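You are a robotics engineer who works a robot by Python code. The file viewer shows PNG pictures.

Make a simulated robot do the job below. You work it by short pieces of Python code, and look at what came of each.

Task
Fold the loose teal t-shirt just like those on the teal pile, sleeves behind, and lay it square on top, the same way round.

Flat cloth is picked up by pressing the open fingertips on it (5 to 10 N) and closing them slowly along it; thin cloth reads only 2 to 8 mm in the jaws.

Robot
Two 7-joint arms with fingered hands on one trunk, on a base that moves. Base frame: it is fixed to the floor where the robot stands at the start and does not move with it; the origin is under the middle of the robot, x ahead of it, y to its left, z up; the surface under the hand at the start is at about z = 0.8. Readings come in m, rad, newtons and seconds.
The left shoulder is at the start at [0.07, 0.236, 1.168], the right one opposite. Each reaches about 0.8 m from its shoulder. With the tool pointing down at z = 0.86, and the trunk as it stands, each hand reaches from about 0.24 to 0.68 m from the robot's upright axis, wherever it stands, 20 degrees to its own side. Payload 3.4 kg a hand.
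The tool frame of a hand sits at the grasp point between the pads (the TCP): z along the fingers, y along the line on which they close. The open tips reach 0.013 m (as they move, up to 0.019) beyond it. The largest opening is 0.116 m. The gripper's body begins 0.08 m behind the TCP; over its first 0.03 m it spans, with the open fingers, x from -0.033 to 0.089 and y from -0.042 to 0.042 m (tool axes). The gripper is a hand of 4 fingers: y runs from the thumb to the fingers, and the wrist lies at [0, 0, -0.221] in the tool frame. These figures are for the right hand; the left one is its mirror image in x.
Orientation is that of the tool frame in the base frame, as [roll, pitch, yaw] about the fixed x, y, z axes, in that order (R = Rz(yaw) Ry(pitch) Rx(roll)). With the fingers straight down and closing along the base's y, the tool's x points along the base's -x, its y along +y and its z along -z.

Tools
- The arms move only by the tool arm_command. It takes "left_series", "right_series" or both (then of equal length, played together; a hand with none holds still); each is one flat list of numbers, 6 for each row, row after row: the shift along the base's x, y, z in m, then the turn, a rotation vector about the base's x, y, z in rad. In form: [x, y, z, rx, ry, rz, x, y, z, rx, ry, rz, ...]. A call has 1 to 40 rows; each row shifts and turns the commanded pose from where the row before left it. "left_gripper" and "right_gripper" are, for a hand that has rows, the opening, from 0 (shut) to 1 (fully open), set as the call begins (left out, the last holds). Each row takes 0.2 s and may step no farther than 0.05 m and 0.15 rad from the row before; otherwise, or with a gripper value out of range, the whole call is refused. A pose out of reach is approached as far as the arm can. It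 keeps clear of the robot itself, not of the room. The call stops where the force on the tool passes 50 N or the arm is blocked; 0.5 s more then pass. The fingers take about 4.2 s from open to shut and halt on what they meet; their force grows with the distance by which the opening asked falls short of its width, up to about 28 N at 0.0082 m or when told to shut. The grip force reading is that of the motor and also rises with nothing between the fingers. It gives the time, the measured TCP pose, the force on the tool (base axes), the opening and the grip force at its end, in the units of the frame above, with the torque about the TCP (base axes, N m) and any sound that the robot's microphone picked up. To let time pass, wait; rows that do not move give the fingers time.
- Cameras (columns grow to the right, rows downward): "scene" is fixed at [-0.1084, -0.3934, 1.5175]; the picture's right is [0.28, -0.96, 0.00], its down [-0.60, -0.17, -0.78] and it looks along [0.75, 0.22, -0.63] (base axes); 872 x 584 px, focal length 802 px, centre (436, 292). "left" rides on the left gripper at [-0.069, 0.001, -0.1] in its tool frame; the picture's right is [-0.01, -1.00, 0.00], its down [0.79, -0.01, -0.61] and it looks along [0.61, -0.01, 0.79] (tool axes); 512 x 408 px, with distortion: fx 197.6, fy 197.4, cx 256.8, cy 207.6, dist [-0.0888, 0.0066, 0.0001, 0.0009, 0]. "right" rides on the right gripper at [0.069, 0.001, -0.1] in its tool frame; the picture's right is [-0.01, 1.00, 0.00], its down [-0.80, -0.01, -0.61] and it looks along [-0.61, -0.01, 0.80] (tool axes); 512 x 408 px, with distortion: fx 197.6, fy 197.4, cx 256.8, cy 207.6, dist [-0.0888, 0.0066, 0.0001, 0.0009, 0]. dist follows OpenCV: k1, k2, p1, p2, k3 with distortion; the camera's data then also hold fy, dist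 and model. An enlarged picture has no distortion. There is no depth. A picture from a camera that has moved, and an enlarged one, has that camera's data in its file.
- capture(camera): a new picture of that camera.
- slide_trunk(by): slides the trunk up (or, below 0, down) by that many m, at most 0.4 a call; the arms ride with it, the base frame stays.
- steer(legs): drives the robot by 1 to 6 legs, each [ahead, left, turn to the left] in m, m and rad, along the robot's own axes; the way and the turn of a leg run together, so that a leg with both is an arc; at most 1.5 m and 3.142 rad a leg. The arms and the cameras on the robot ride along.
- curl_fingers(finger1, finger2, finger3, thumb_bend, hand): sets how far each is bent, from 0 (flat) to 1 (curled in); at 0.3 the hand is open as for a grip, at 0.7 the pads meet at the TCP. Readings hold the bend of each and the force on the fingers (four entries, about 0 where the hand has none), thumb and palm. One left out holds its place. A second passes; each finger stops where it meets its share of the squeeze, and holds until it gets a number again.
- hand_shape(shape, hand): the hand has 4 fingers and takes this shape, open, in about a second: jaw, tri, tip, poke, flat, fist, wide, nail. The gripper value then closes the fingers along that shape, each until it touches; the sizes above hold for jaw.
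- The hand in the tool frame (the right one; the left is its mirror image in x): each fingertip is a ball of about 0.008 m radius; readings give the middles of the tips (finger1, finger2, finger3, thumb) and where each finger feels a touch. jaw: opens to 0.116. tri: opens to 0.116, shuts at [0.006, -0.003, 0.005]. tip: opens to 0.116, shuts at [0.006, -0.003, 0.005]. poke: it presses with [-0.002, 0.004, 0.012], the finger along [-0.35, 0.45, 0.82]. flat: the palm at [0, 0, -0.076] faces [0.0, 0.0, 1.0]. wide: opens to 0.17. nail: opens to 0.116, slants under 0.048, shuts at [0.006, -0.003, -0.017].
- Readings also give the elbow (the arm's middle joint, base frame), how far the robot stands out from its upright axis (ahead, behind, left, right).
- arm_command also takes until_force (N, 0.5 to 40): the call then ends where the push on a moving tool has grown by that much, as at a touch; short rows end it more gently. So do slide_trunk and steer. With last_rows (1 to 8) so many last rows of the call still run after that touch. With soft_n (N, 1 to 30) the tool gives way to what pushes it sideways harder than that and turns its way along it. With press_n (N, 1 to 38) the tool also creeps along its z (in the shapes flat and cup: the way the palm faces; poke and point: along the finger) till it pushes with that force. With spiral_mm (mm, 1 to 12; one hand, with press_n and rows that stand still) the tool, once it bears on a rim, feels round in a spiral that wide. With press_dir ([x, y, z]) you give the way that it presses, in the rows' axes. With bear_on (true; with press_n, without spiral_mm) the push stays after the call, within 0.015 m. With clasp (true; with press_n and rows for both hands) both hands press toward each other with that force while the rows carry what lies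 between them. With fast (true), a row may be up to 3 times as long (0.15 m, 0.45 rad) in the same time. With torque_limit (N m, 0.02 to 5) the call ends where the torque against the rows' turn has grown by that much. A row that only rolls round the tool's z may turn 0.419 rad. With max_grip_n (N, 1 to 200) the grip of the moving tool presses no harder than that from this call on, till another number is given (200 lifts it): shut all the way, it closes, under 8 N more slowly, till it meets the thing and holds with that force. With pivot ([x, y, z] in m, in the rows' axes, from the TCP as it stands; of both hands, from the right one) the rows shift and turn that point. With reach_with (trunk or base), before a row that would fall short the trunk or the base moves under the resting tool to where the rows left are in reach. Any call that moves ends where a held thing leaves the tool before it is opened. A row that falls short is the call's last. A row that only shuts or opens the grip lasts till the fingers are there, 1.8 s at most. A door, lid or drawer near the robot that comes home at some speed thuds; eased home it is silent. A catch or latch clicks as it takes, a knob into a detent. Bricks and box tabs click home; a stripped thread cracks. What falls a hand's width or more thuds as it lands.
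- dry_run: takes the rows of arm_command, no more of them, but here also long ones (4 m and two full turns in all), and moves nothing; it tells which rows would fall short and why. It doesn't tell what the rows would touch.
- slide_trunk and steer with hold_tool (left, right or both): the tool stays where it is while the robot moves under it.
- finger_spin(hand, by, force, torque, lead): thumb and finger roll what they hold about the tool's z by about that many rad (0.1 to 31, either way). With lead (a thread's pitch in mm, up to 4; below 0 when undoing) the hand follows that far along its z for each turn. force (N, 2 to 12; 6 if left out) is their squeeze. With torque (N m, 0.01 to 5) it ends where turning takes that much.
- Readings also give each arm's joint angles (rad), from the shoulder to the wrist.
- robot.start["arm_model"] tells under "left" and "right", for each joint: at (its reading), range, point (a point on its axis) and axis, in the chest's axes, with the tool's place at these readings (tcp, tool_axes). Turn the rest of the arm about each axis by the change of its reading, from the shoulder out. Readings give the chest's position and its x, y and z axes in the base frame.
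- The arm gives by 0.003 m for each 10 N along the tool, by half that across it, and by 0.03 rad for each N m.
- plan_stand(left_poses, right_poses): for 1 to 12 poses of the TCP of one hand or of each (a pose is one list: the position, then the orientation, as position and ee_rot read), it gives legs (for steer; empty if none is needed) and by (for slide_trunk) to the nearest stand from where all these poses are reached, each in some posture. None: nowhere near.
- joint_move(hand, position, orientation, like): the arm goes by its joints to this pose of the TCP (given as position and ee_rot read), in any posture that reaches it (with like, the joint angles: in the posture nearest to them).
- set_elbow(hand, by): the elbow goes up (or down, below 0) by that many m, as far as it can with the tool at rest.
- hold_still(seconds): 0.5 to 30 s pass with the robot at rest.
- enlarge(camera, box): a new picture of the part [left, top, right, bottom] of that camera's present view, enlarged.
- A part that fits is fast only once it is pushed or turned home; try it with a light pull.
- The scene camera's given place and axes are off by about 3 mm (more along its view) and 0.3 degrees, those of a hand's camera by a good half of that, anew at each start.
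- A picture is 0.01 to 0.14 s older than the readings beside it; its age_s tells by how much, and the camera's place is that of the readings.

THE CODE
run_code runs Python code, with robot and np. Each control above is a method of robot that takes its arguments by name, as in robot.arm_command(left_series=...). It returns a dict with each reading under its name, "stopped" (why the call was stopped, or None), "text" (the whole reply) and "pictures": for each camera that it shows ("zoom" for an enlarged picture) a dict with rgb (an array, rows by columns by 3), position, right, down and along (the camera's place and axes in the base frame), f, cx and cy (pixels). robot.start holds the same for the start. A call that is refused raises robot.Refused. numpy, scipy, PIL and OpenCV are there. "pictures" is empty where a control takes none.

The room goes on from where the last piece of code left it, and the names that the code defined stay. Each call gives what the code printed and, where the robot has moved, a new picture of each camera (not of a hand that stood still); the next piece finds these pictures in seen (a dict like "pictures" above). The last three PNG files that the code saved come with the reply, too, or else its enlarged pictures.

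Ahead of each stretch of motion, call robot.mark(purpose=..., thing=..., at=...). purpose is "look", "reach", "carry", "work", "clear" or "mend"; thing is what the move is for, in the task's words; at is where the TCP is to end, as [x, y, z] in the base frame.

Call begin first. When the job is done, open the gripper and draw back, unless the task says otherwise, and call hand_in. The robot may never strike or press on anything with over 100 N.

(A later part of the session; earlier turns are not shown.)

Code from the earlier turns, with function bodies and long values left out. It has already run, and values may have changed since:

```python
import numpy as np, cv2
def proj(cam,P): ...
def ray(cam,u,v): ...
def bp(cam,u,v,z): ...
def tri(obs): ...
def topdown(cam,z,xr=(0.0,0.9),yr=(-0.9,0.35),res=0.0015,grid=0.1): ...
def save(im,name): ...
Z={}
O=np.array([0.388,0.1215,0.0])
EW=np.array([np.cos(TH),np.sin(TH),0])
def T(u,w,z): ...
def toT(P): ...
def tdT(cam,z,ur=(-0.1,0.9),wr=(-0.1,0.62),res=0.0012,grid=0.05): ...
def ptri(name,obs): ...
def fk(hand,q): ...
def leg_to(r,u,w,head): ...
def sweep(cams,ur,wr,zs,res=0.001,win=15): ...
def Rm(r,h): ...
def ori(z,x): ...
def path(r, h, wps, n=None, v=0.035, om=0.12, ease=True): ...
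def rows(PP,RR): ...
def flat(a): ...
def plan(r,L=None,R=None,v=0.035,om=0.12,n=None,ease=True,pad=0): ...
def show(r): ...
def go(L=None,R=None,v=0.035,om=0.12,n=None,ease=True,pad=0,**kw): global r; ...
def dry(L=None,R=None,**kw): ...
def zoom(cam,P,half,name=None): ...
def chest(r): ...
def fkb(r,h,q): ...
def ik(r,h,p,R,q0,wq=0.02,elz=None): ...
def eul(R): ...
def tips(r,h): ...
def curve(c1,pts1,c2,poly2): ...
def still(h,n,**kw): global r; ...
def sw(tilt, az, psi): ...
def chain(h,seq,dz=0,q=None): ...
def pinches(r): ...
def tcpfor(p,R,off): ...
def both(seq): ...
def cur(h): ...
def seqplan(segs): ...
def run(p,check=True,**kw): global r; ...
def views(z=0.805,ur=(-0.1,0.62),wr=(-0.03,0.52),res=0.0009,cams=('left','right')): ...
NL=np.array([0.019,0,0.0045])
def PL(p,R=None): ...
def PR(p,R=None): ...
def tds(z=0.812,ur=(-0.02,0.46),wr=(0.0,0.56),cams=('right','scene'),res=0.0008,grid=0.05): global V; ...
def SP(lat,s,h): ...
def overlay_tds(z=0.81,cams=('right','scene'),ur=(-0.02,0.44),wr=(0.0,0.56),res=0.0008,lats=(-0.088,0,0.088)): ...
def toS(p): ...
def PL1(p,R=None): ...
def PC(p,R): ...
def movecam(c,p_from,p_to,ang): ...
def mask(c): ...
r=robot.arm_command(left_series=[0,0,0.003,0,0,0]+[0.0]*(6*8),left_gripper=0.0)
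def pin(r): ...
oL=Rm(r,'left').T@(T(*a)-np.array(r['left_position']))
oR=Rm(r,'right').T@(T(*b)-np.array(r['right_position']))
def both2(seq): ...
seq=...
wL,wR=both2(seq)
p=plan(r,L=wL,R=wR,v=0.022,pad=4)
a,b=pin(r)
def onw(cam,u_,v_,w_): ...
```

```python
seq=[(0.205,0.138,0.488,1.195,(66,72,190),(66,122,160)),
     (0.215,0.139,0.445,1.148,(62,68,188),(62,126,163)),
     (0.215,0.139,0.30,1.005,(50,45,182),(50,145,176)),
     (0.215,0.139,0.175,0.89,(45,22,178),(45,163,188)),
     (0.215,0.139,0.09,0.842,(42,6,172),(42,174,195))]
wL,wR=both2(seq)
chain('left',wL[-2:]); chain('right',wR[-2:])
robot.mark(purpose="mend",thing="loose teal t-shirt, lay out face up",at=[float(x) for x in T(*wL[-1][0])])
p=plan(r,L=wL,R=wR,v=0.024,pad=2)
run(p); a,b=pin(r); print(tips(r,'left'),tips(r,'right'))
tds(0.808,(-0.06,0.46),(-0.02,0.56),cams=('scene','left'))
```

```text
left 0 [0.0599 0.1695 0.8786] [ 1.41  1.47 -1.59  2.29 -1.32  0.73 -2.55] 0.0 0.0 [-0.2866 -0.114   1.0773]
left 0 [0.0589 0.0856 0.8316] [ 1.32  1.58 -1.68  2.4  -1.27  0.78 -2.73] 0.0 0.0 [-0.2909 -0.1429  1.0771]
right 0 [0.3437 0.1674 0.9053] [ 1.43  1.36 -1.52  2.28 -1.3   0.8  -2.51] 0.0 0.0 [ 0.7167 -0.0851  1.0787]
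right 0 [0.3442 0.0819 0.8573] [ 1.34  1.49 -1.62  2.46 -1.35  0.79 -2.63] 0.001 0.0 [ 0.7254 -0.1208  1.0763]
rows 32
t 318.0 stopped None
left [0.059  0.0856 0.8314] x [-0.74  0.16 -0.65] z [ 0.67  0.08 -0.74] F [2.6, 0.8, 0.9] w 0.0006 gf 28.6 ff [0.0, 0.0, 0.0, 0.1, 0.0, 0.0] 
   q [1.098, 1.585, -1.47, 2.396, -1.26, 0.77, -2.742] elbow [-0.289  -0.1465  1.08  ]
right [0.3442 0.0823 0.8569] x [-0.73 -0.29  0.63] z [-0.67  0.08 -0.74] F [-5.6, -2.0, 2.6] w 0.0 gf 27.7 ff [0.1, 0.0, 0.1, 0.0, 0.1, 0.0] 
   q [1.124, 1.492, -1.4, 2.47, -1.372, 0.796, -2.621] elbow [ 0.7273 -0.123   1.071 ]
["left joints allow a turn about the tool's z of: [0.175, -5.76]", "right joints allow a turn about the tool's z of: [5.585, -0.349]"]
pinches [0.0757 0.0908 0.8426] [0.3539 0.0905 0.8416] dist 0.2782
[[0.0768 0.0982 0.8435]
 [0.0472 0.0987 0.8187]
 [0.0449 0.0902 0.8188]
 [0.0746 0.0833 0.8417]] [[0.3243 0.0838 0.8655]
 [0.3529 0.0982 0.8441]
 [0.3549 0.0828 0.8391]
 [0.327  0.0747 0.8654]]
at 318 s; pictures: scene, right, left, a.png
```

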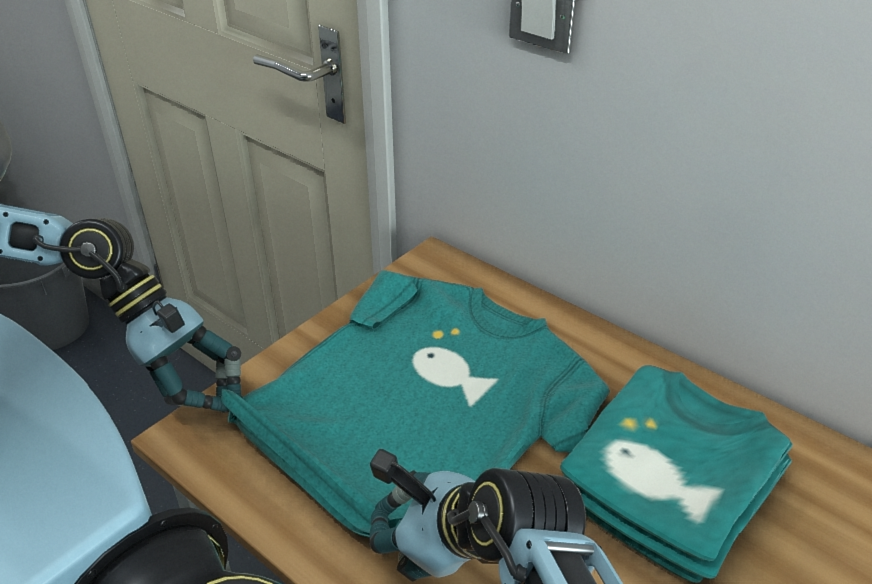

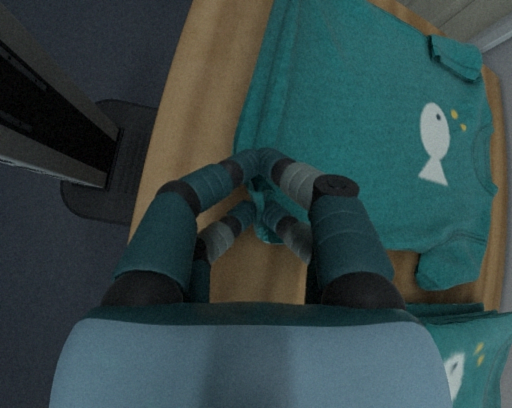

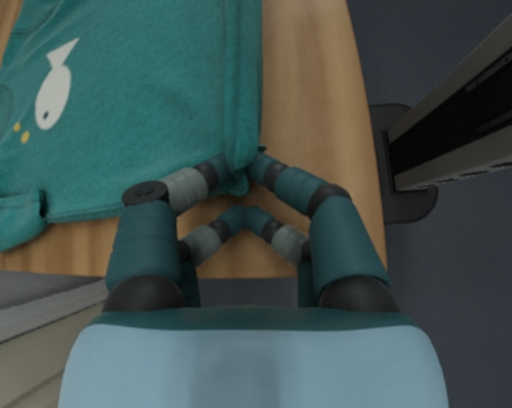

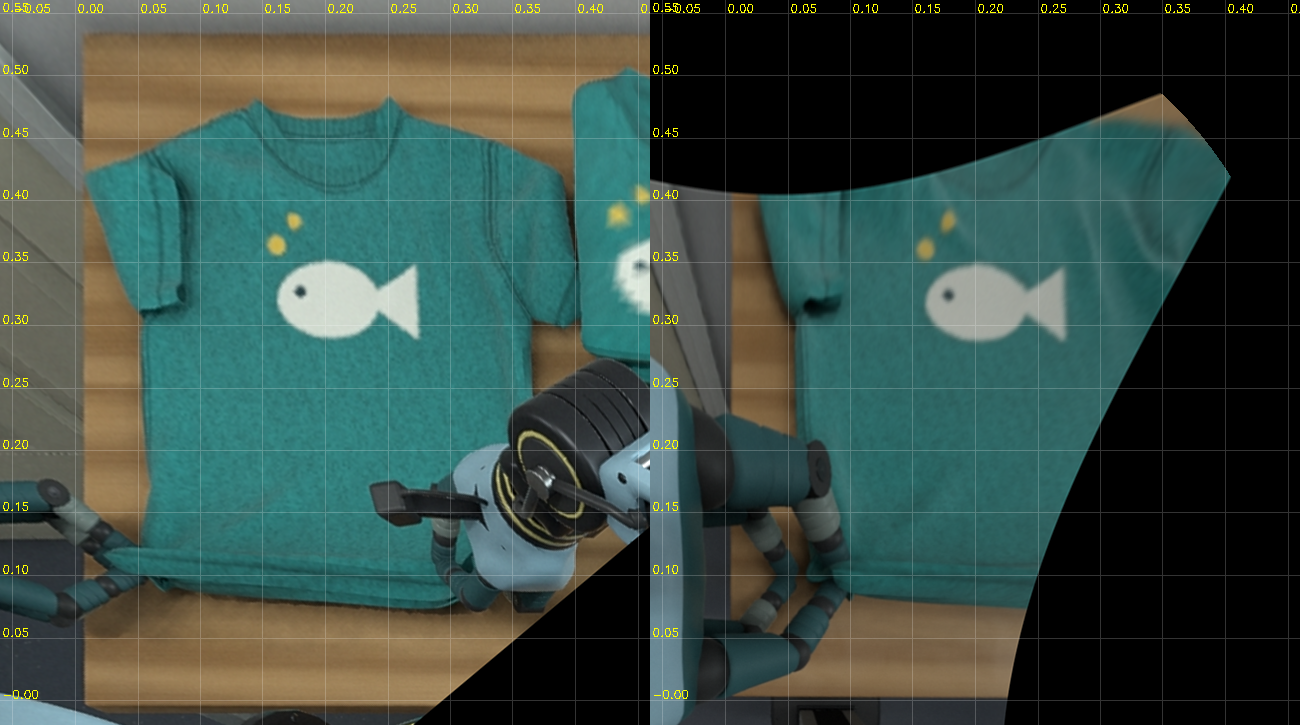

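```python
Z['s1']=robot.enlarge(camera='scene',box=[190,370,450,545])['pictures']['zoom']
Z['l1']=robot.enlarge(camera='left',box=[150,60,330,204])['pictures']['zoom']
Z['r1']=robot.enlarge(camera='right',box=[170,70,390,246])['pictures']['zoom']
```

```text
at 320 s; pictures: 478_zoom.png, 479_zoom.png, 480_zoom.png
```

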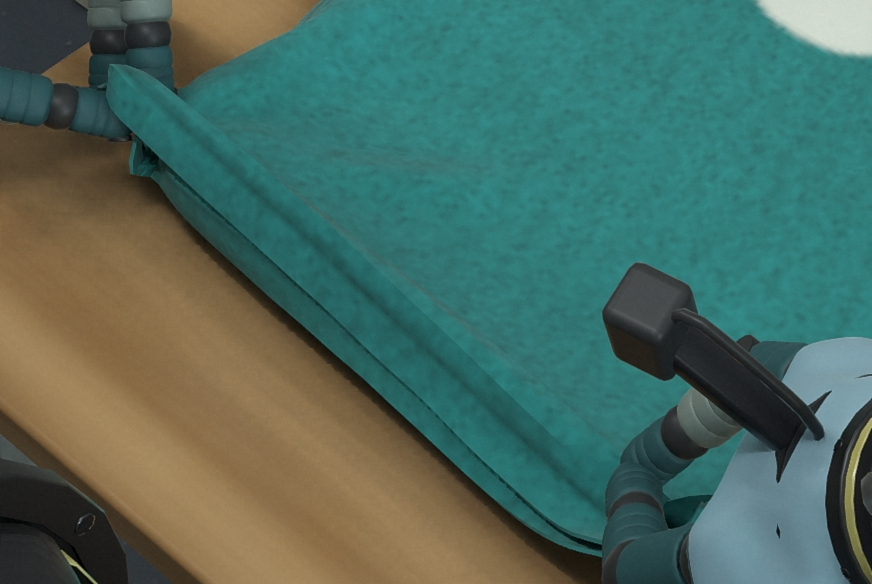

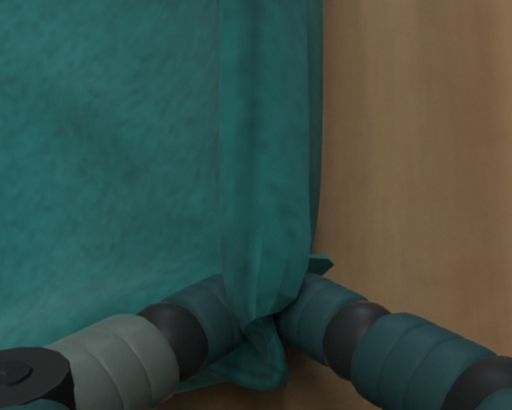

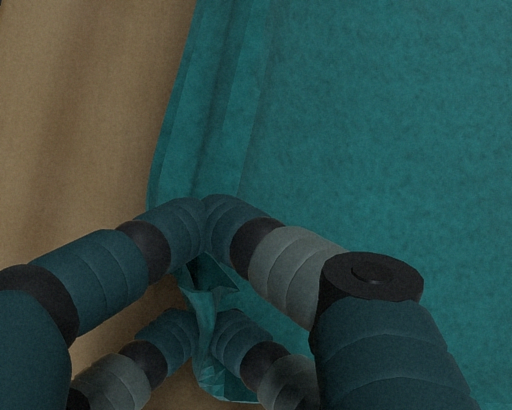

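```python
RLf,RRf=sw(47,-4,180),sw(52,184,195)
wL=[(tcpfor((0.077,0.064,0.842),RLf,oL),RLf)]; wR=[(tcpfor((0.354,0.062,0.832),RRf,oR),RRf)]
chain('left',wL); chain('right',wR)
p=plan(r,L=wL,R=wR,v=0.01,om=0.05,pad=1)
if run(p):
    a,b=pin(r); print(tips(r,'left'),tips(r,'right'))
    robot.mark(purpose="clear",thing="loose teal t-shirt",at=[float(x) for x in r['left_position']])
    still(['left','right'],4,left_gripper=0.30,right_gripper=0.30)
    tds(0.808,(-0.06,0.46),(-0.02,0.56),cams=('scene','right'))
```

```text
left 0 [0.06118553 0.05648888 0.83136606] [ 1.08  1.59 -1.49  2.36 -1.06  0.83 -2.76] 0.0 0.0 [-0.2911 -0.1495  1.0789]
right 0 [0.34751035 0.05549896 0.84964519] [ 0.03  1.49 -0.42  2.38 -1.07  0.83 -2.95] 0.002 0.0 [ 0.7268 -0.1436  1.0573]
rows 8
t 325.2 stopped None
left [0.0614 0.0566 0.8317] x [-0.68 -0.02 -0.73] z [ 0.73 -0.06 -0.68] F [3.1, 0.9, 1.4] w 0.0006 gf 28.2 ff [0.1, 0.1, 0.0, 0.1, 0.0, 0.0] 
   q [1.065, 1.599, -1.484, 2.363, -1.049, 0.838, -2.77] elbow [-0.2896 -0.1501  1.081 ]
right [0.3474 0.056  0.8497] x [-0.59 -0.23  0.77] z [-0.79 -0.06 -0.62] F [-5.7, -1.3, 2.8] w 0.0 gf 28.1 ff [0.0, 0.1, 0.1, 0.0, 0.1, 0.1] 
   q [1.038, 1.546, -1.443, 2.393, -1.004, 0.775, -3.0] elbow [ 0.7293 -0.1375  1.074 ]
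["left joints allow a turn about the tool's z of: [0.175, -5.76]", "right joints allow a turn about the tool's z of: [5.934, 0.0]"]
pinches [0.0769 0.0648 0.8428] [0.3539 0.0624 0.832 ] dist 0.2772
[[0.0778 0.0723 0.8421]
 [0.0505 0.0659 0.8155]
 [0.0484 0.0576 0.8173]
 [0.0761 0.0573 0.8435]] [[0.3292 0.0578 0.8613]
 [0.3528 0.0703 0.8337]
 [0.355  0.0545 0.8304]
 [0.3324 0.0488 0.862 ]]
t 326.8 stopped None
left [0.0613 0.0566 0.8317] x [-0.68 -0.02 -0.73] z [ 0.73 -0.06 -0.68] F [3.7, 0.9, 0.5] w 0.035 gf 0.0 ff [0.1, 0.0, 0.0, 0.0, 0.0, 0.0] 
   q [1.066, 1.599, -1.484, 2.363, -1.047, 0.838, -2.77] elbow [-0.2896 -0.1501  1.081 ]
right [0.3474 0.0557 0.8497] x [-0.59 -0.23  0.77] z [-0.79 -0.06 -0.62] F [-5.8, -1.5, 2.8] w 0.0353 gf 0.1 ff [0.0, 0.1, 0.0, 0.1, 0.1, 0.0] 
   q [1.038, 1.545, -1.443, 2.391, -1.002, 0.777, -2.998] elbow [ 0.7293 -0.1375  1.074 ]
["left joints allow a turn about the tool's z of: [0.175, -5.76]", "right joints allow a turn about the tool's z of: [5.934, 0.0]"]
at 327 s; pictures: scene, right, left, a.png
```

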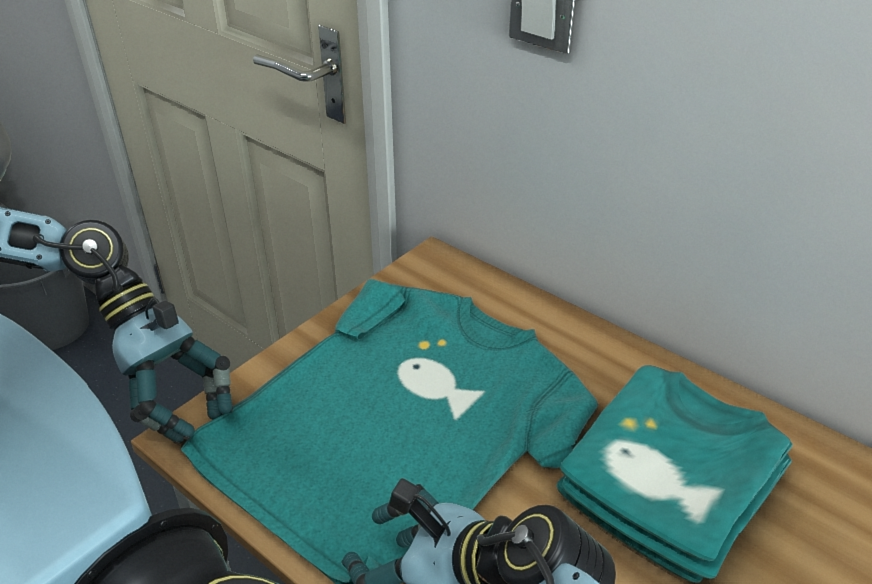

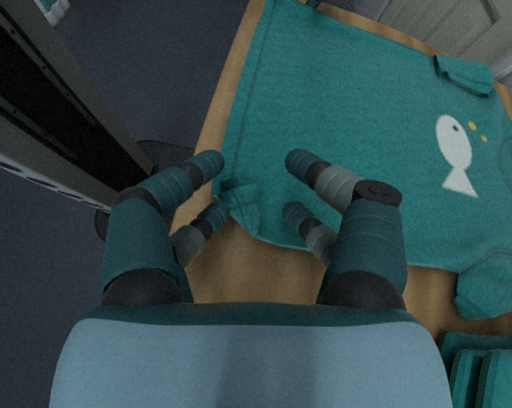

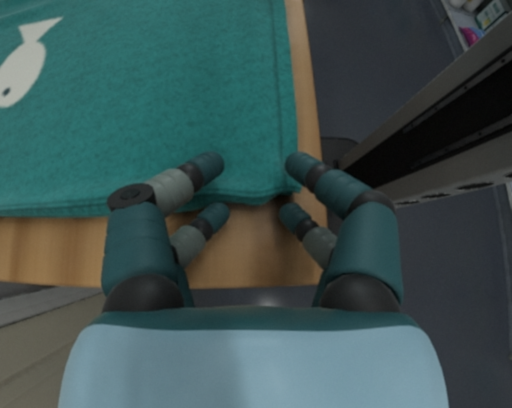

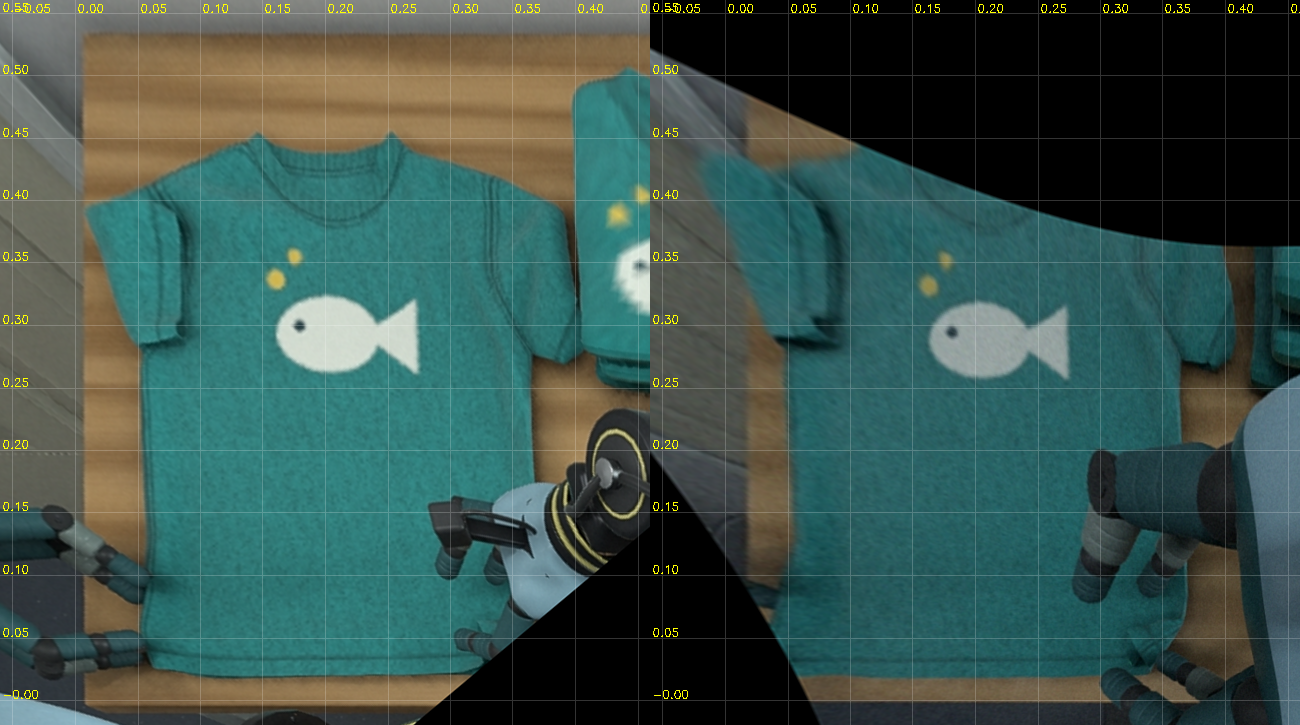

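```python
V={c:robot.capture(camera=c)['pictures'][c] for c in ('scene','right','left')}
Z['r1']=robot.enlarge(camera='right',box=[170,130,330,258])['pictures']['zoom']
Z['l1']=robot.enlarge(camera='left',box=[170,130,330,258])['pictures']['zoom']
Z['s1']=robot.enlarge(camera='scene',box=[320,260,660,490])['pictures']['zoom']
print(tips(r,'left'),tips(r,'right'))
```

```text
[[0.0786 0.0821 0.8412]
 [0.0527 0.081  0.8124]
 [0.0514 0.0311 0.8155]
 [0.0765 0.0316 0.8431]] [[0.328  0.0751 0.8652]
 [0.3504 0.086  0.8365]
 [0.3609 0.0347 0.8286]
 [0.3368 0.0254 0.8583]]
at 327 s; pictures: 490_zoom.png, 491_zoom.png, 492_zoom.png
```

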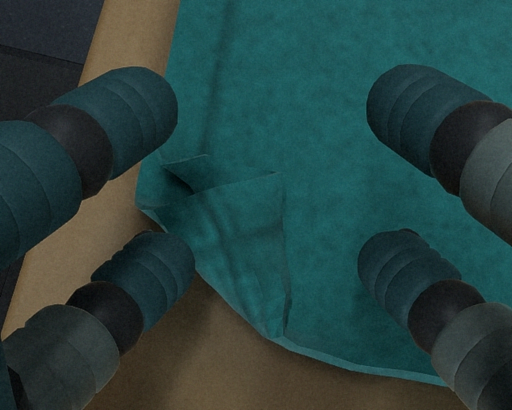

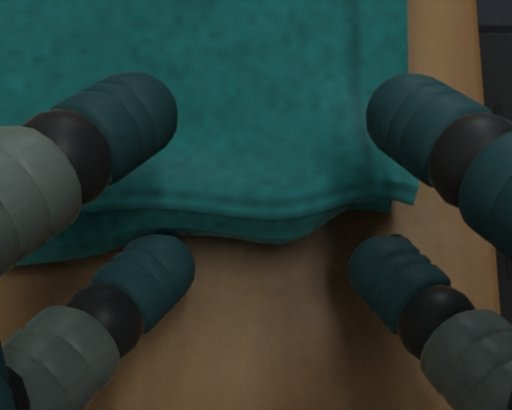

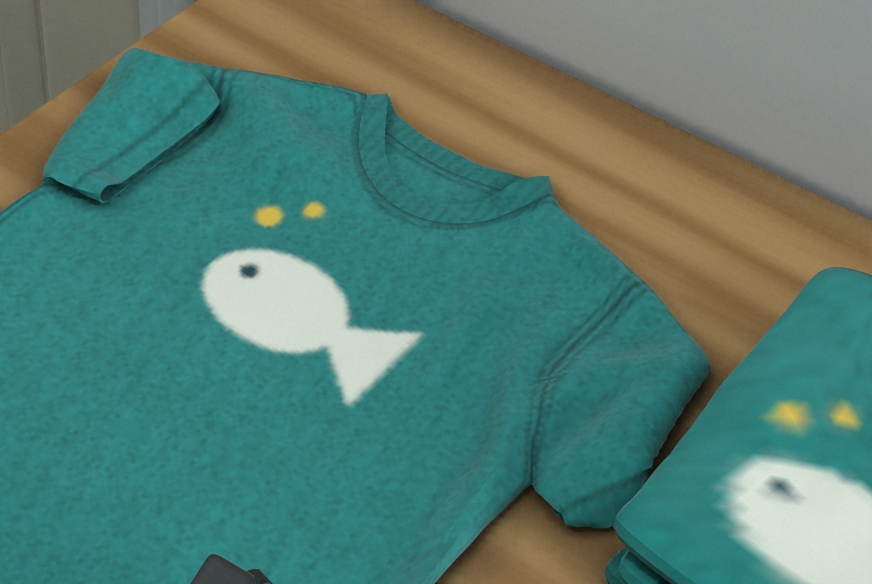

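```python
SC=np.array([0.215,0.02]); SA=np.radians(1.0)
print(SP(0,0.43,0),SP(-0.089,0.40,0),SP(-0.089,0.035,0))
RF=sw(30,85,270); RN=sw(0,90,90)
NC=np.array([0,0,0.0045])
far=np.array([0.119,0.418,0.81]); near=np.array([0.126,0.056,0.81])
def F(p,R): return (np.round(tcpfor(p,R,NL),4),R)
def N(p,R): return (np.round(tcpfor(p,R,NC),4),R)
Ls=[F(far+[0,0,0.04],RF),F(far,RF),F(far+[0.18,0,0.17],sw(45,65,270)),F(far+[0.02,0,0.02],sw(35,55,270))]
Rs=[N(near+[0,0,0.04],RN),N(near,RN),N(near+[0.18,0,0.17],RN),N(near+[0.02,0,0.02],sw(20,0,90))]
chain('left',Ls); chain('right',Rs)
Rs=[N(near+[0,0,0.04],RN),N(near,RN),N(near+[0.18,0,0.17],sw(15,90,90)),N(near+[0.02,0,0.02],sw(12,0,90))]
chain('right',Rs)
```

```text
[0.20749547 0.44993451 0.804     ] [0.11903259 0.41838581 0.804     ] [0.12540272 0.05344141 0.804     ]
left 0 [0.1186 0.4322 0.8634] [ 1.5   0.38 -1.56  1.2  -2.    1.15 -0.67] 0.0 0.0 [-0.0922  0.0931  1.0692]
left 0 [0.1186 0.4322 0.8234] [ 1.43  0.37 -1.59  1.16 -2.04  1.08 -0.65] 0.0 0.0 [-0.0883  0.0923  1.0518]
left 0 [0.2955 0.4295 0.9954] [ 1.63  0.08 -1.44  1.08 -2.04  1.07 -0.48] 0.0 0.0 [-0.0096  0.1034  1.1076]
left 0 [0.1359 0.4326 0.8426] [ 1.36  0.47 -1.43  1.19 -1.84  0.94 -0.83] 0.0 0.0 [-0.1148  0.0813  1.038 ]
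right 0 [0.126  0.056  0.8545] [ 1.89 -0.05 -1.82  1.82 -1.31  1.24  0.21] 0.0 0.0 [0.4151 0.0898 1.1671]
right 0 [0.126  0.056  0.8145] [ 1.83 -0.08 -1.91  1.81 -1.39  1.17  0.23] 0.0 0.0 [0.4067 0.0932 1.1489]
right 0 [0.306  0.056  0.9845] [ 2.11  0.7  -1.63  2.27 -1.07  1.53 -0.02] 0.0 0.0 [0.6092 0.0248 1.2054]
right 0 [0.1445 0.056  0.8342] [ 1.84 -0.28 -1.9   1.56 -1.22  1.53  0.16] 0.0 0.0 [0.3535 0.0775 1.1493]
right 0 [0.126  0.056  0.8545] [ 1.89 -0.05 -1.82  1.82 -1.31  1.24  0.21] 0.0 0.0 [0.4151 0.0898 1.1671]
right 0 [0.126  0.056  0.8145] [ 1.83 -0.08 -1.91  1.81 -1.39  1.17  0.23] 0.0 0.0 [0.4067 0.0932 1.1489]
right 0 [0.306  0.0548 0.9843] [ 2.22  0.7  -1.63  2.45 -1.24  1.47  0.16] 0.0 0.0 [0.6093 0.0119 1.2248]
right 0 [0.1451 0.056  0.8344] [ 1.83 -0.16 -1.86  1.7  -1.3   1.42  0.2 ] 0.0 0.0 [0.3855 0.088  1.1506]
at 327 s; pictures: none, as the robot has not moved
```

```python
wL=[((0.05,0.065,0.875),sw(46,0,183)),((0.07,0.22,0.92),sw(35,45,225)),F(far+[0,0,0.035],RF)]
wR=[((0.35,0.06,0.89),sw(48,182,190)),((0.25,0.06,0.91),sw(22,180,140)),N(near+[0,0,0.035],RN)]
robot.mark(purpose="reach",thing="loose teal t-shirt, left fold line at shoulder and hem",at=[float(x) for x in T(*tcpfor(far,RF,NL))])
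p=plan(r,L=wL,R=wR,v=0.035,om=0.12,pad=1)
if run(p,left_gripper=0.265,right_gripper=0.265):
    print(tips(r,'left'),tips(r,'right'))
    overlay_tds(0.808,cams=('left','right'),ur=(-0.02,0.44),wr=(-0.02,0.52),lats=(-0.089,0,0.089))
```

```text
NOT RUN right hand would fall short: row 5, 6, 7 (row 5: joint 4 at its end (1 is at the shoulder); short by 0.005 m and 0.052 rad; another posture of the arm reaches the last pose; with reach_with the robot looks for a place from which the rows are in reach)
left fingertips at the last pose, as now bent (base frame): [[0.764, -0.146, 0.862], [0.733, -0.133, 0.844], [0.713, -0.178, 0.846], [0.743, -0.191, 0.865]]
right fingertips at the last pose, as now bent (base frame): [[0.396, -0.047, 0.844], [0.361, -0.033, 0.845], [0.382, 0.015, 0.845], [0.416, 0.0, 0.844]]
at 327 s; pictures: scene
```

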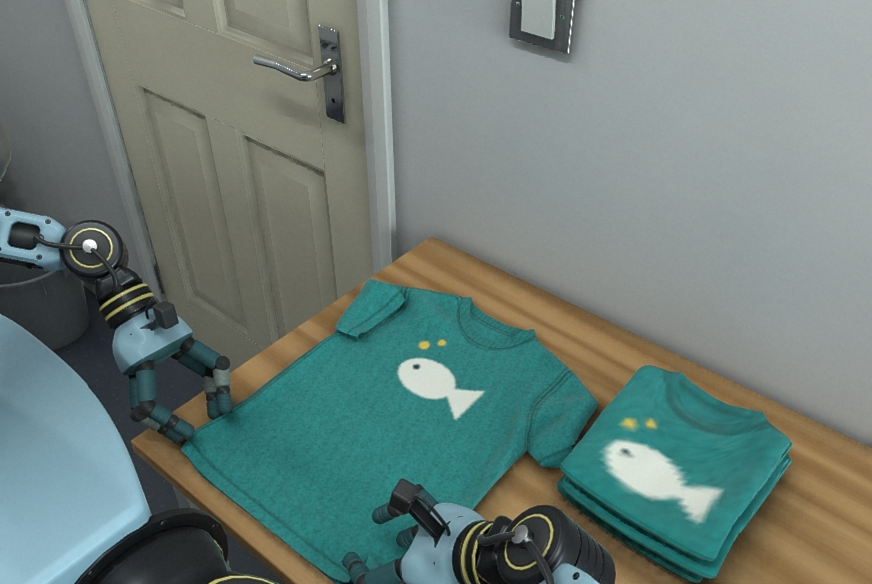

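```python
wR=[((0.35,0.075,0.885),sw(48,183,188)),((0.25,0.10,0.90),sw(22,185,140)),N(near+[0,0,0.035],RN)]
p=plan(r,L=wL,R=wR,v=0.035,om=0.12,pad=1)
if run(p,left_gripper=0.265,right_gripper=0.265):
    print(tips(r,'left'),tips(r,'right'))
    overlay_tds(0.808,cams=('left','right'),ur=(-0.02,0.44),wr=(-0.02,0.52),lats=(-0.089,0,0.089))
```

```text
rows 22
t 331.8 stopped None
left [0.1184 0.4318 0.8585] x [ 0.01 -0.87 -0.5 ] z [ 0.04  0.5  -0.87] F [0.5, 0.8, 0.5] w 0.0301 gf 0.1 ff [0.0, 0.0, 0.0, 0.0, 0.1, 0.0] 
   q [1.403, 0.391, -1.421, 1.223, -2.112, 1.216, -0.689] elbow [-0.093   0.0913  1.049 ]
right [0.1257 0.0557 0.8489] x [-0.  1. -0.] z [ 0.01  0.   -1.  ] F [-9.2, -4.1, 5.0] w 0.0313 gf 0.1 ff [0.0, 0.0, 0.0, 0.0, 0.0, 0.1] 
   q [1.578, -0.01, -1.628, 1.822, -1.58, 1.518, 0.26] elbow [0.4257 0.1039 1.089 ]
["left joints allow a turn about the tool's z of: [2.269, -4.014]", "right joints allow a turn about the tool's z of: [2.618, -3.142]"]
[[0.0953 0.451  0.8623]
 [0.0964 0.4184 0.8437]
 [0.1426 0.4177 0.8458]
 [0.1419 0.4504 0.8641]] [[0.1496 0.0744 0.8444]
 [0.1494 0.0367 0.8447]
 [0.1038 0.037  0.8445]
 [0.1024 0.0749 0.8446]]
at 332 s; pictures: scene, right, left, a.png
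```

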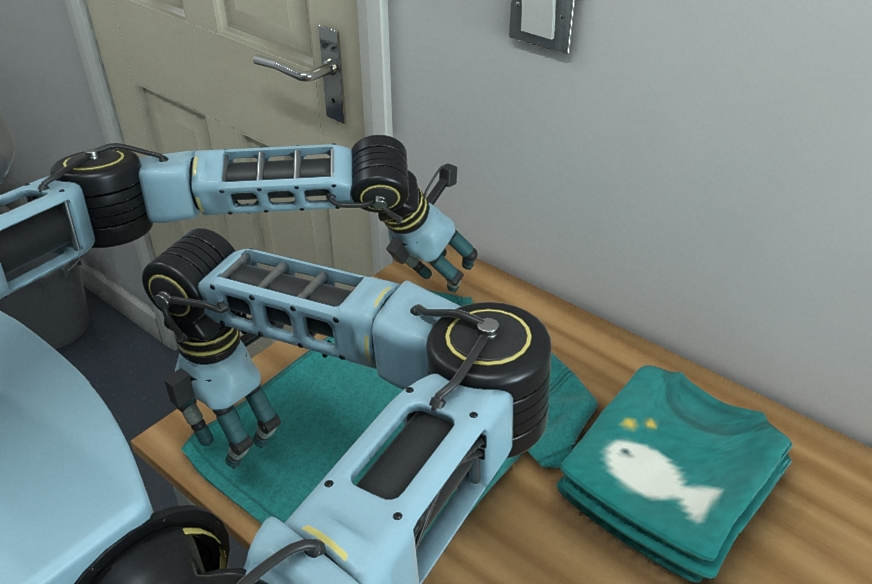

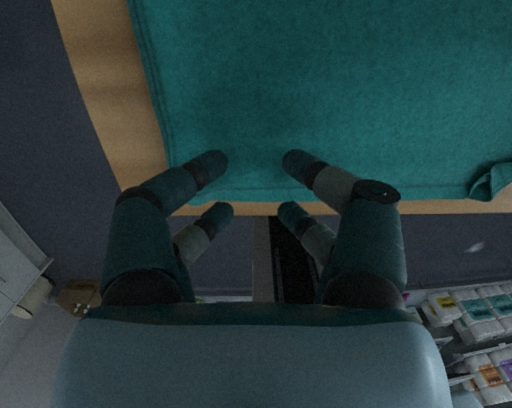

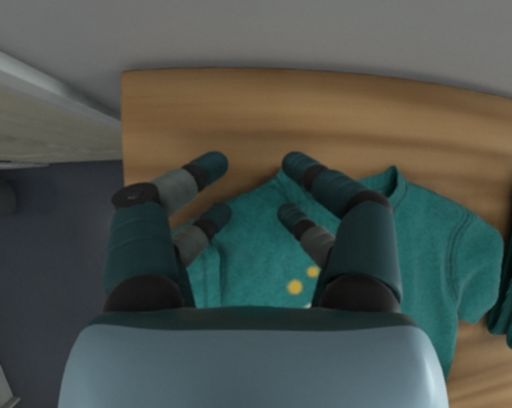

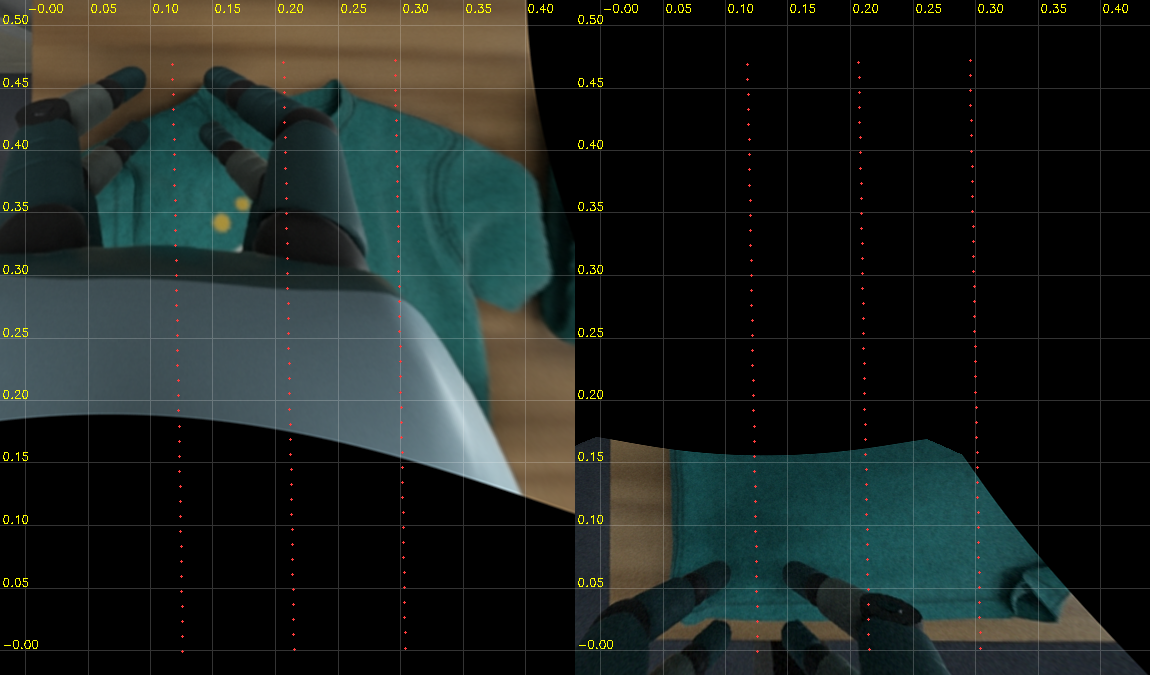

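```python
zp=robot.enlarge(camera='scene',box=[520,340,850,561])['pictures']['zoom']
a1=tdT(zp,0.868,(0.38,0.64),(0.19,0.48),0.0005,0.02)
a2=tdT(V['scene'],0.808,(0.04,0.38),(0.19,0.48),0.0005,0.02)
save(np.hstack([a2,a1]),'a.png')
zl=robot.enlarge(camera='left',box=[150,140,420,340])['pictures']['zoom']
save(tdT(zl,0.808,(0.04,0.30),(0.32,0.48),0.0003,0.02),'b.png')
```

```text
at 332 s; pictures: a.png, b.png
```

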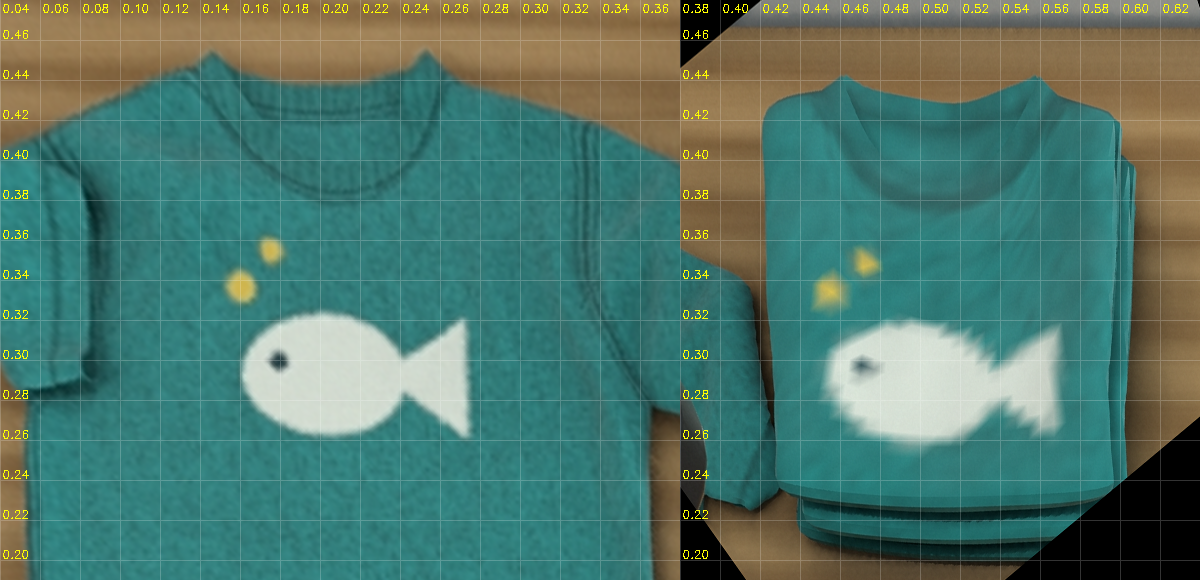

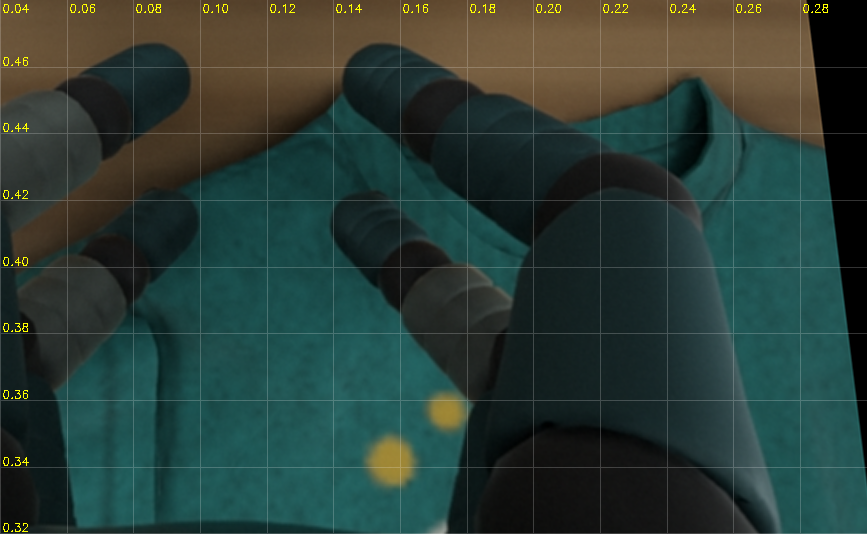

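```python
RF=sw(30,89,270)
far=np.array([0.112,0.412,0.8100]); near=np.array([0.126,0.057,0.8103])
FL0,FR0=np.array(r['left_force']),np.array(r['right_force'])
p=plan(r,L=[F(far+[0,0,0.012],RF),F(far,RF)],R=[N(near+[0,0,0.012],RN),N(near,RN)],v=0.012,pad=2)
run(p)
def st():
    print(tips(r,'left'),'\n',tips(r,'right')); print('dF',np.round(np.array(r['left_force'])-FL0,1),np.round(np.array(r['right_force'])-FR0,1))
st()
```

```text
rows 7
t 333.3 stopped None
left [0.1117 0.4265 0.8244] x [ 0.   -0.86 -0.5 ] z [ 0.01  0.5  -0.86] F [1.9, 0.2, 4.7] w 0.0301 gf 0.1 ff [0.1, 1.5, 0.1, 0.1, 0.0, 0.1] 
   q [1.356, 0.4, -1.464, 1.239, -2.175, 1.178, -0.648] elbow [-0.095   0.0883  1.036 ]
right [0.126  0.0572 0.8155] x [-0.  1. -0.] z [-0.01 -0.   -1.  ] F [-9.1, -3.4, 6.4] w 0.0313 gf 0.1 ff [0.0, 0.0, 0.0, 0.1, 0.0, 0.1] 
   q [1.527, -0.005, -1.696, 1.815, -1.648, 1.454, 0.253] elbow [0.427  0.1033 1.073 ]
["left joints allow a turn about the tool's z of: [2.443, -4.014]", "right joints allow a turn about the tool's z of: [2.793, -3.142]"]
[[0.0886 0.4454 0.8291]
 [0.0893 0.413  0.8102]
 [0.1356 0.4118 0.8102]
 [0.1352 0.4452 0.8293]] 
 [[0.1498 0.0759 0.8107]
 [0.1497 0.0382 0.811 ]
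 [0.1041 0.0384 0.8113]
 [0.1026 0.0763 0.8115]]
dF [ 1.4 -0.6  4.2] [0.1 0.7 1.4]
at 333 s; pictures: scene, right, left
```

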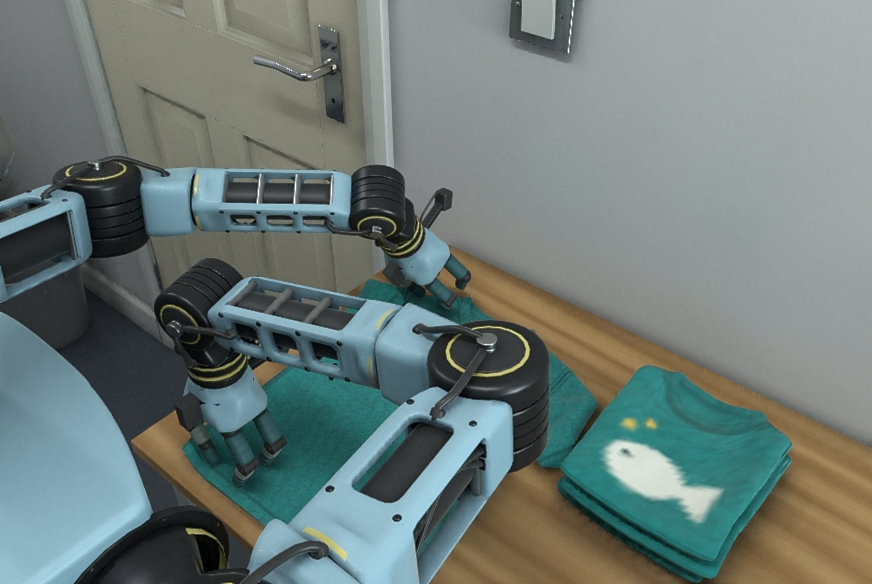

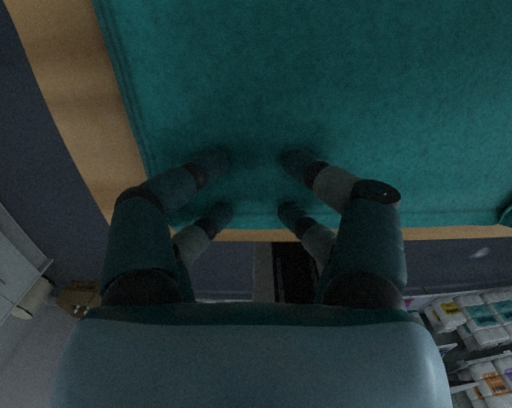

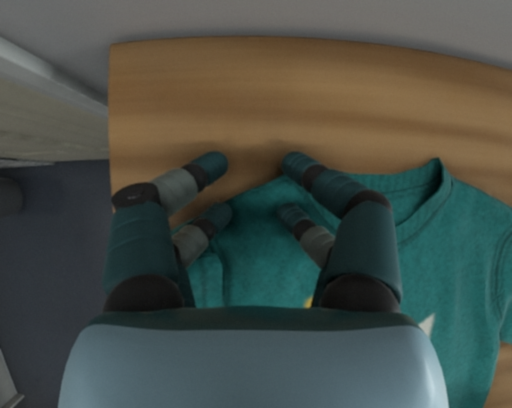

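```python
r=robot.arm_command(left_series=[0,0,-0.0005,0,0,0]+[0.0]*6,right_series=[0,0,-0.0022,0,0,0]+[0.0]*6); st()
dl=(np.array(r['left_force'])-FL0)[2]; dr=(np.array(r['right_force'])-FR0)[2]
if 3.5<dl<10 and 4.5<dr<11:
    still(['left','right'],7,left_gripper=0.0,right_gripper=0.0); st()
    Z['l1']=robot.enlarge(camera='left',box=[170,140,350,284])['pictures']['zoom']
    Z['r1']=robot.enlarge(camera='right',box=[150,90,370,266])['pictures']['zoom']
```

```text
[[0.0889 0.4455 0.8284]
 [0.0884 0.4118 0.8101]
 [0.1349 0.4113 0.8111]
 [0.1355 0.4453 0.8285]] 
 [[0.1497 0.0764 0.81  ]
 [0.1486 0.0386 0.8107]
 [0.1026 0.0378 0.8108]
 [0.1033 0.0758 0.8114]]
dF [ 0.7 -0.2  3.1] [-0.6 -0.1  7. ]
at 334 s; pictures: scene
```

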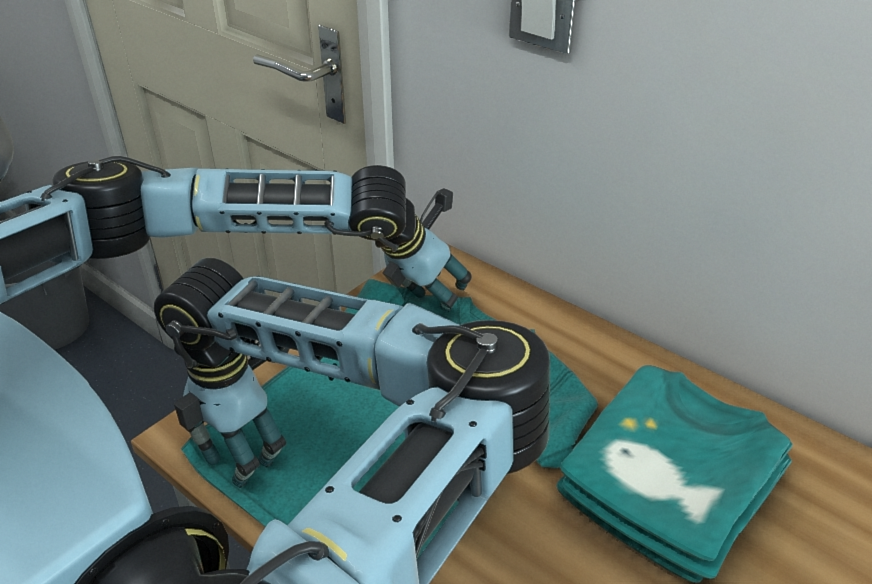

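```python
r=robot.arm_command(left_series=[0,0,-0.001,0,0,0]+[0.0]*36,right_series=[0.0]*42,left_gripper=0.0,right_gripper=0.0); show(r); st()
Z['l1']=robot.enlarge(camera='left',box=[170,140,350,284])['pictures']['zoom']
Z['r1']=robot.enlarge(camera='right',box=[150,90,370,266])['pictures']['zoom']
```

```text
t 336.5 stopped None
left [0.1116 0.4262 0.8251] x [ 0.   -0.87 -0.5 ] z [ 0.01  0.5  -0.87] F [1.1, 1.8, 7.5] w 0.0 gf 27.7 ff [0.1, 2.6, 0.1, 0.1, 0.0, 0.0] 
   q [1.358, 0.394, -1.463, 1.23, -2.173, 1.18, -0.653] elbow [-0.0941  0.0887  1.036 ]
right [0.1258 0.0568 0.816 ] x [-0.  1. -0.] z [-0.01 -0.   -1.  ] F [-8.8, -4.1, 12.6] w 0.0 gf 27.9 ff [0.1, 0.1, 0.1, 0.0, 0.0, 0.1] 
   q [1.525, -0.003, -1.695, 1.812, -1.646, 1.452, 0.248] elbow [0.427  0.1033 1.073 ]
["left joints allow a turn about the tool's z of: [2.443, -4.014]", "right joints allow a turn about the tool's z of: [2.793, -3.142]"]
[[0.1043 0.4454 0.8295]
 [0.0998 0.4126 0.8103]
 [0.1157 0.4121 0.8116]
 [0.1146 0.4454 0.8294]] 
 [[0.1346 0.0764 0.8108]
 [0.1336 0.0381 0.8108]
 [0.1174 0.0379 0.8106]
 [0.1179 0.0759 0.8104]]
dF [0.6 1.  7. ] [0.4 0.  7.6]
at 337 s; pictures: scene, right, left, 508_zoom.png, 509_zoom.png
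```

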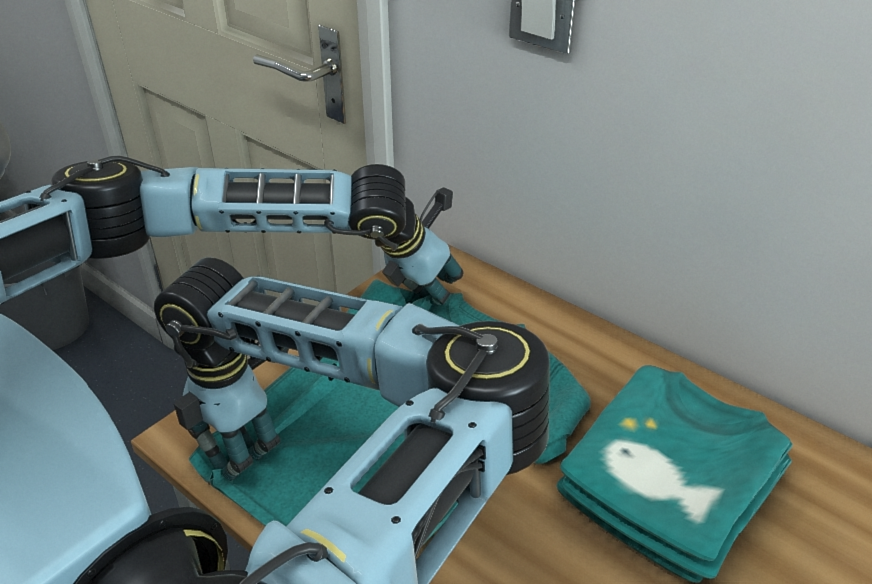

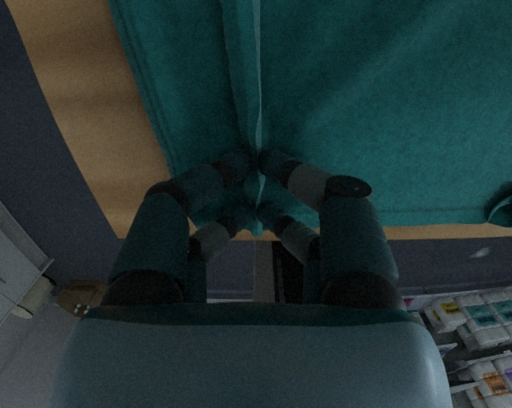

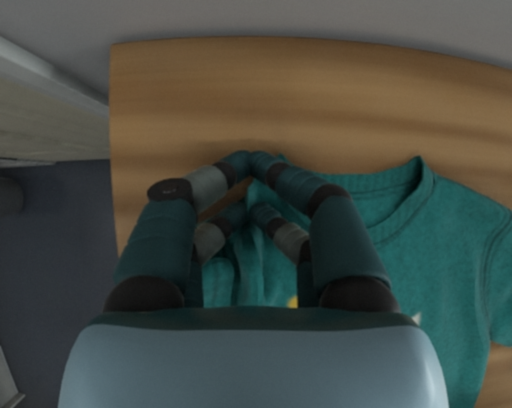

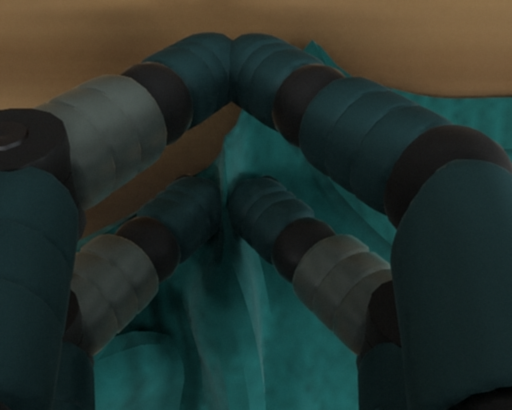

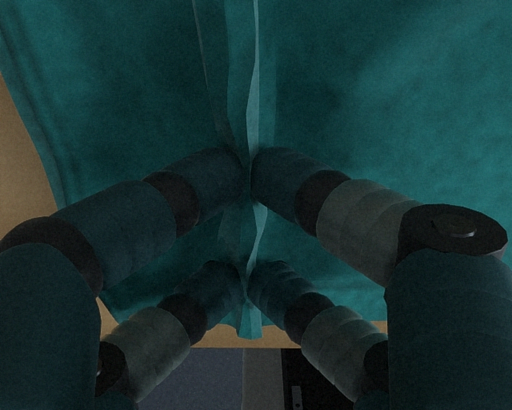

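```python
tl,tr=tips(r,'left'),tips(r,'right'); f0=(tl[1]+tl[2])/2; n0=tr.mean(0); print(f0,n0)
oF=Rm(r,'left').T@(T(*f0)-np.array(r['left_position']))
def F(p,R): return (np.round(tcpfor(p,R,oF),4),R)
RFt=sw(42,70,270)
def tuckwp(lst):
    L=[];R=[]
    for x,h,dw,Rf,Rn in lst:
        L.append(F(f0+[x,dw,h],Rf)); R.append(N(n0+[x,-dw,h],Rn))
    return L,R
wL,wR=tuckwp([(0.005,0.02,0.002,RF,RN),(0.07,0.085,0.004,sw(35,80,270),RN),(0.148,0.157,0.004,RFt,RN)])
robot.mark(purpose="work",thing="loose teal t-shirt, fold left side and sleeve behind",at=[float(x) for x in T(*wL[-1][0])])
p=plan(r,L=wL,R=wR,v=0.02,pad=4)
if run(p): st()
```

```text
[0.10775 0.41235 0.81095] [0.125875 0.057075 0.81065 ]
rows 18
t 340.5 stopped None
left [0.2577 0.4287 0.9815] x [ 0.08 -0.77 -0.63] z [ 0.22  0.63 -0.74] F [0.1, 1.2, 0.1] w 0.0 gf 27.9 ff [0.0, 0.0, 0.1, 0.0, 0.0, 0.1] 
   q [1.546, 0.157, -1.332, 1.187, -2.15, 1.204, -0.511] elbow [-0.0301  0.1047  1.089 ]
right [0.2755 0.0542 0.9689] x [0.01 1.   0.  ] z [-0.  0. -1.] F [-8.2, -4.0, 3.7] w 0.0 gf 27.7 ff [0.0, 0.0, 0.0, 0.0, 0.0, 0.0] 
   q [1.737, 0.543, -1.34, 2.244, -1.264, 1.723, 0.176] elbow [0.5742 0.074  1.136 ]
["left joints allow a turn about the tool's z of: [2.618, -3.84]", "right joints allow a turn about the tool's z of: [2.967, -3.142]"]
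[[0.2503 0.4473 0.9875]
 [0.2501 0.4186 0.9623]
 [0.2643 0.4166 0.967 ]
 [0.2597 0.4458 0.9903]] 
 [[0.2845 0.0738 0.9638]
 [0.2832 0.0355 0.9636]
 [0.267  0.0355 0.9634]
 [0.2678 0.0735 0.9634]]
dF [-0.4  0.4 -0.4] [ 1.   0.1 -1.3]
at 341 s; pictures: scene, right, left
```

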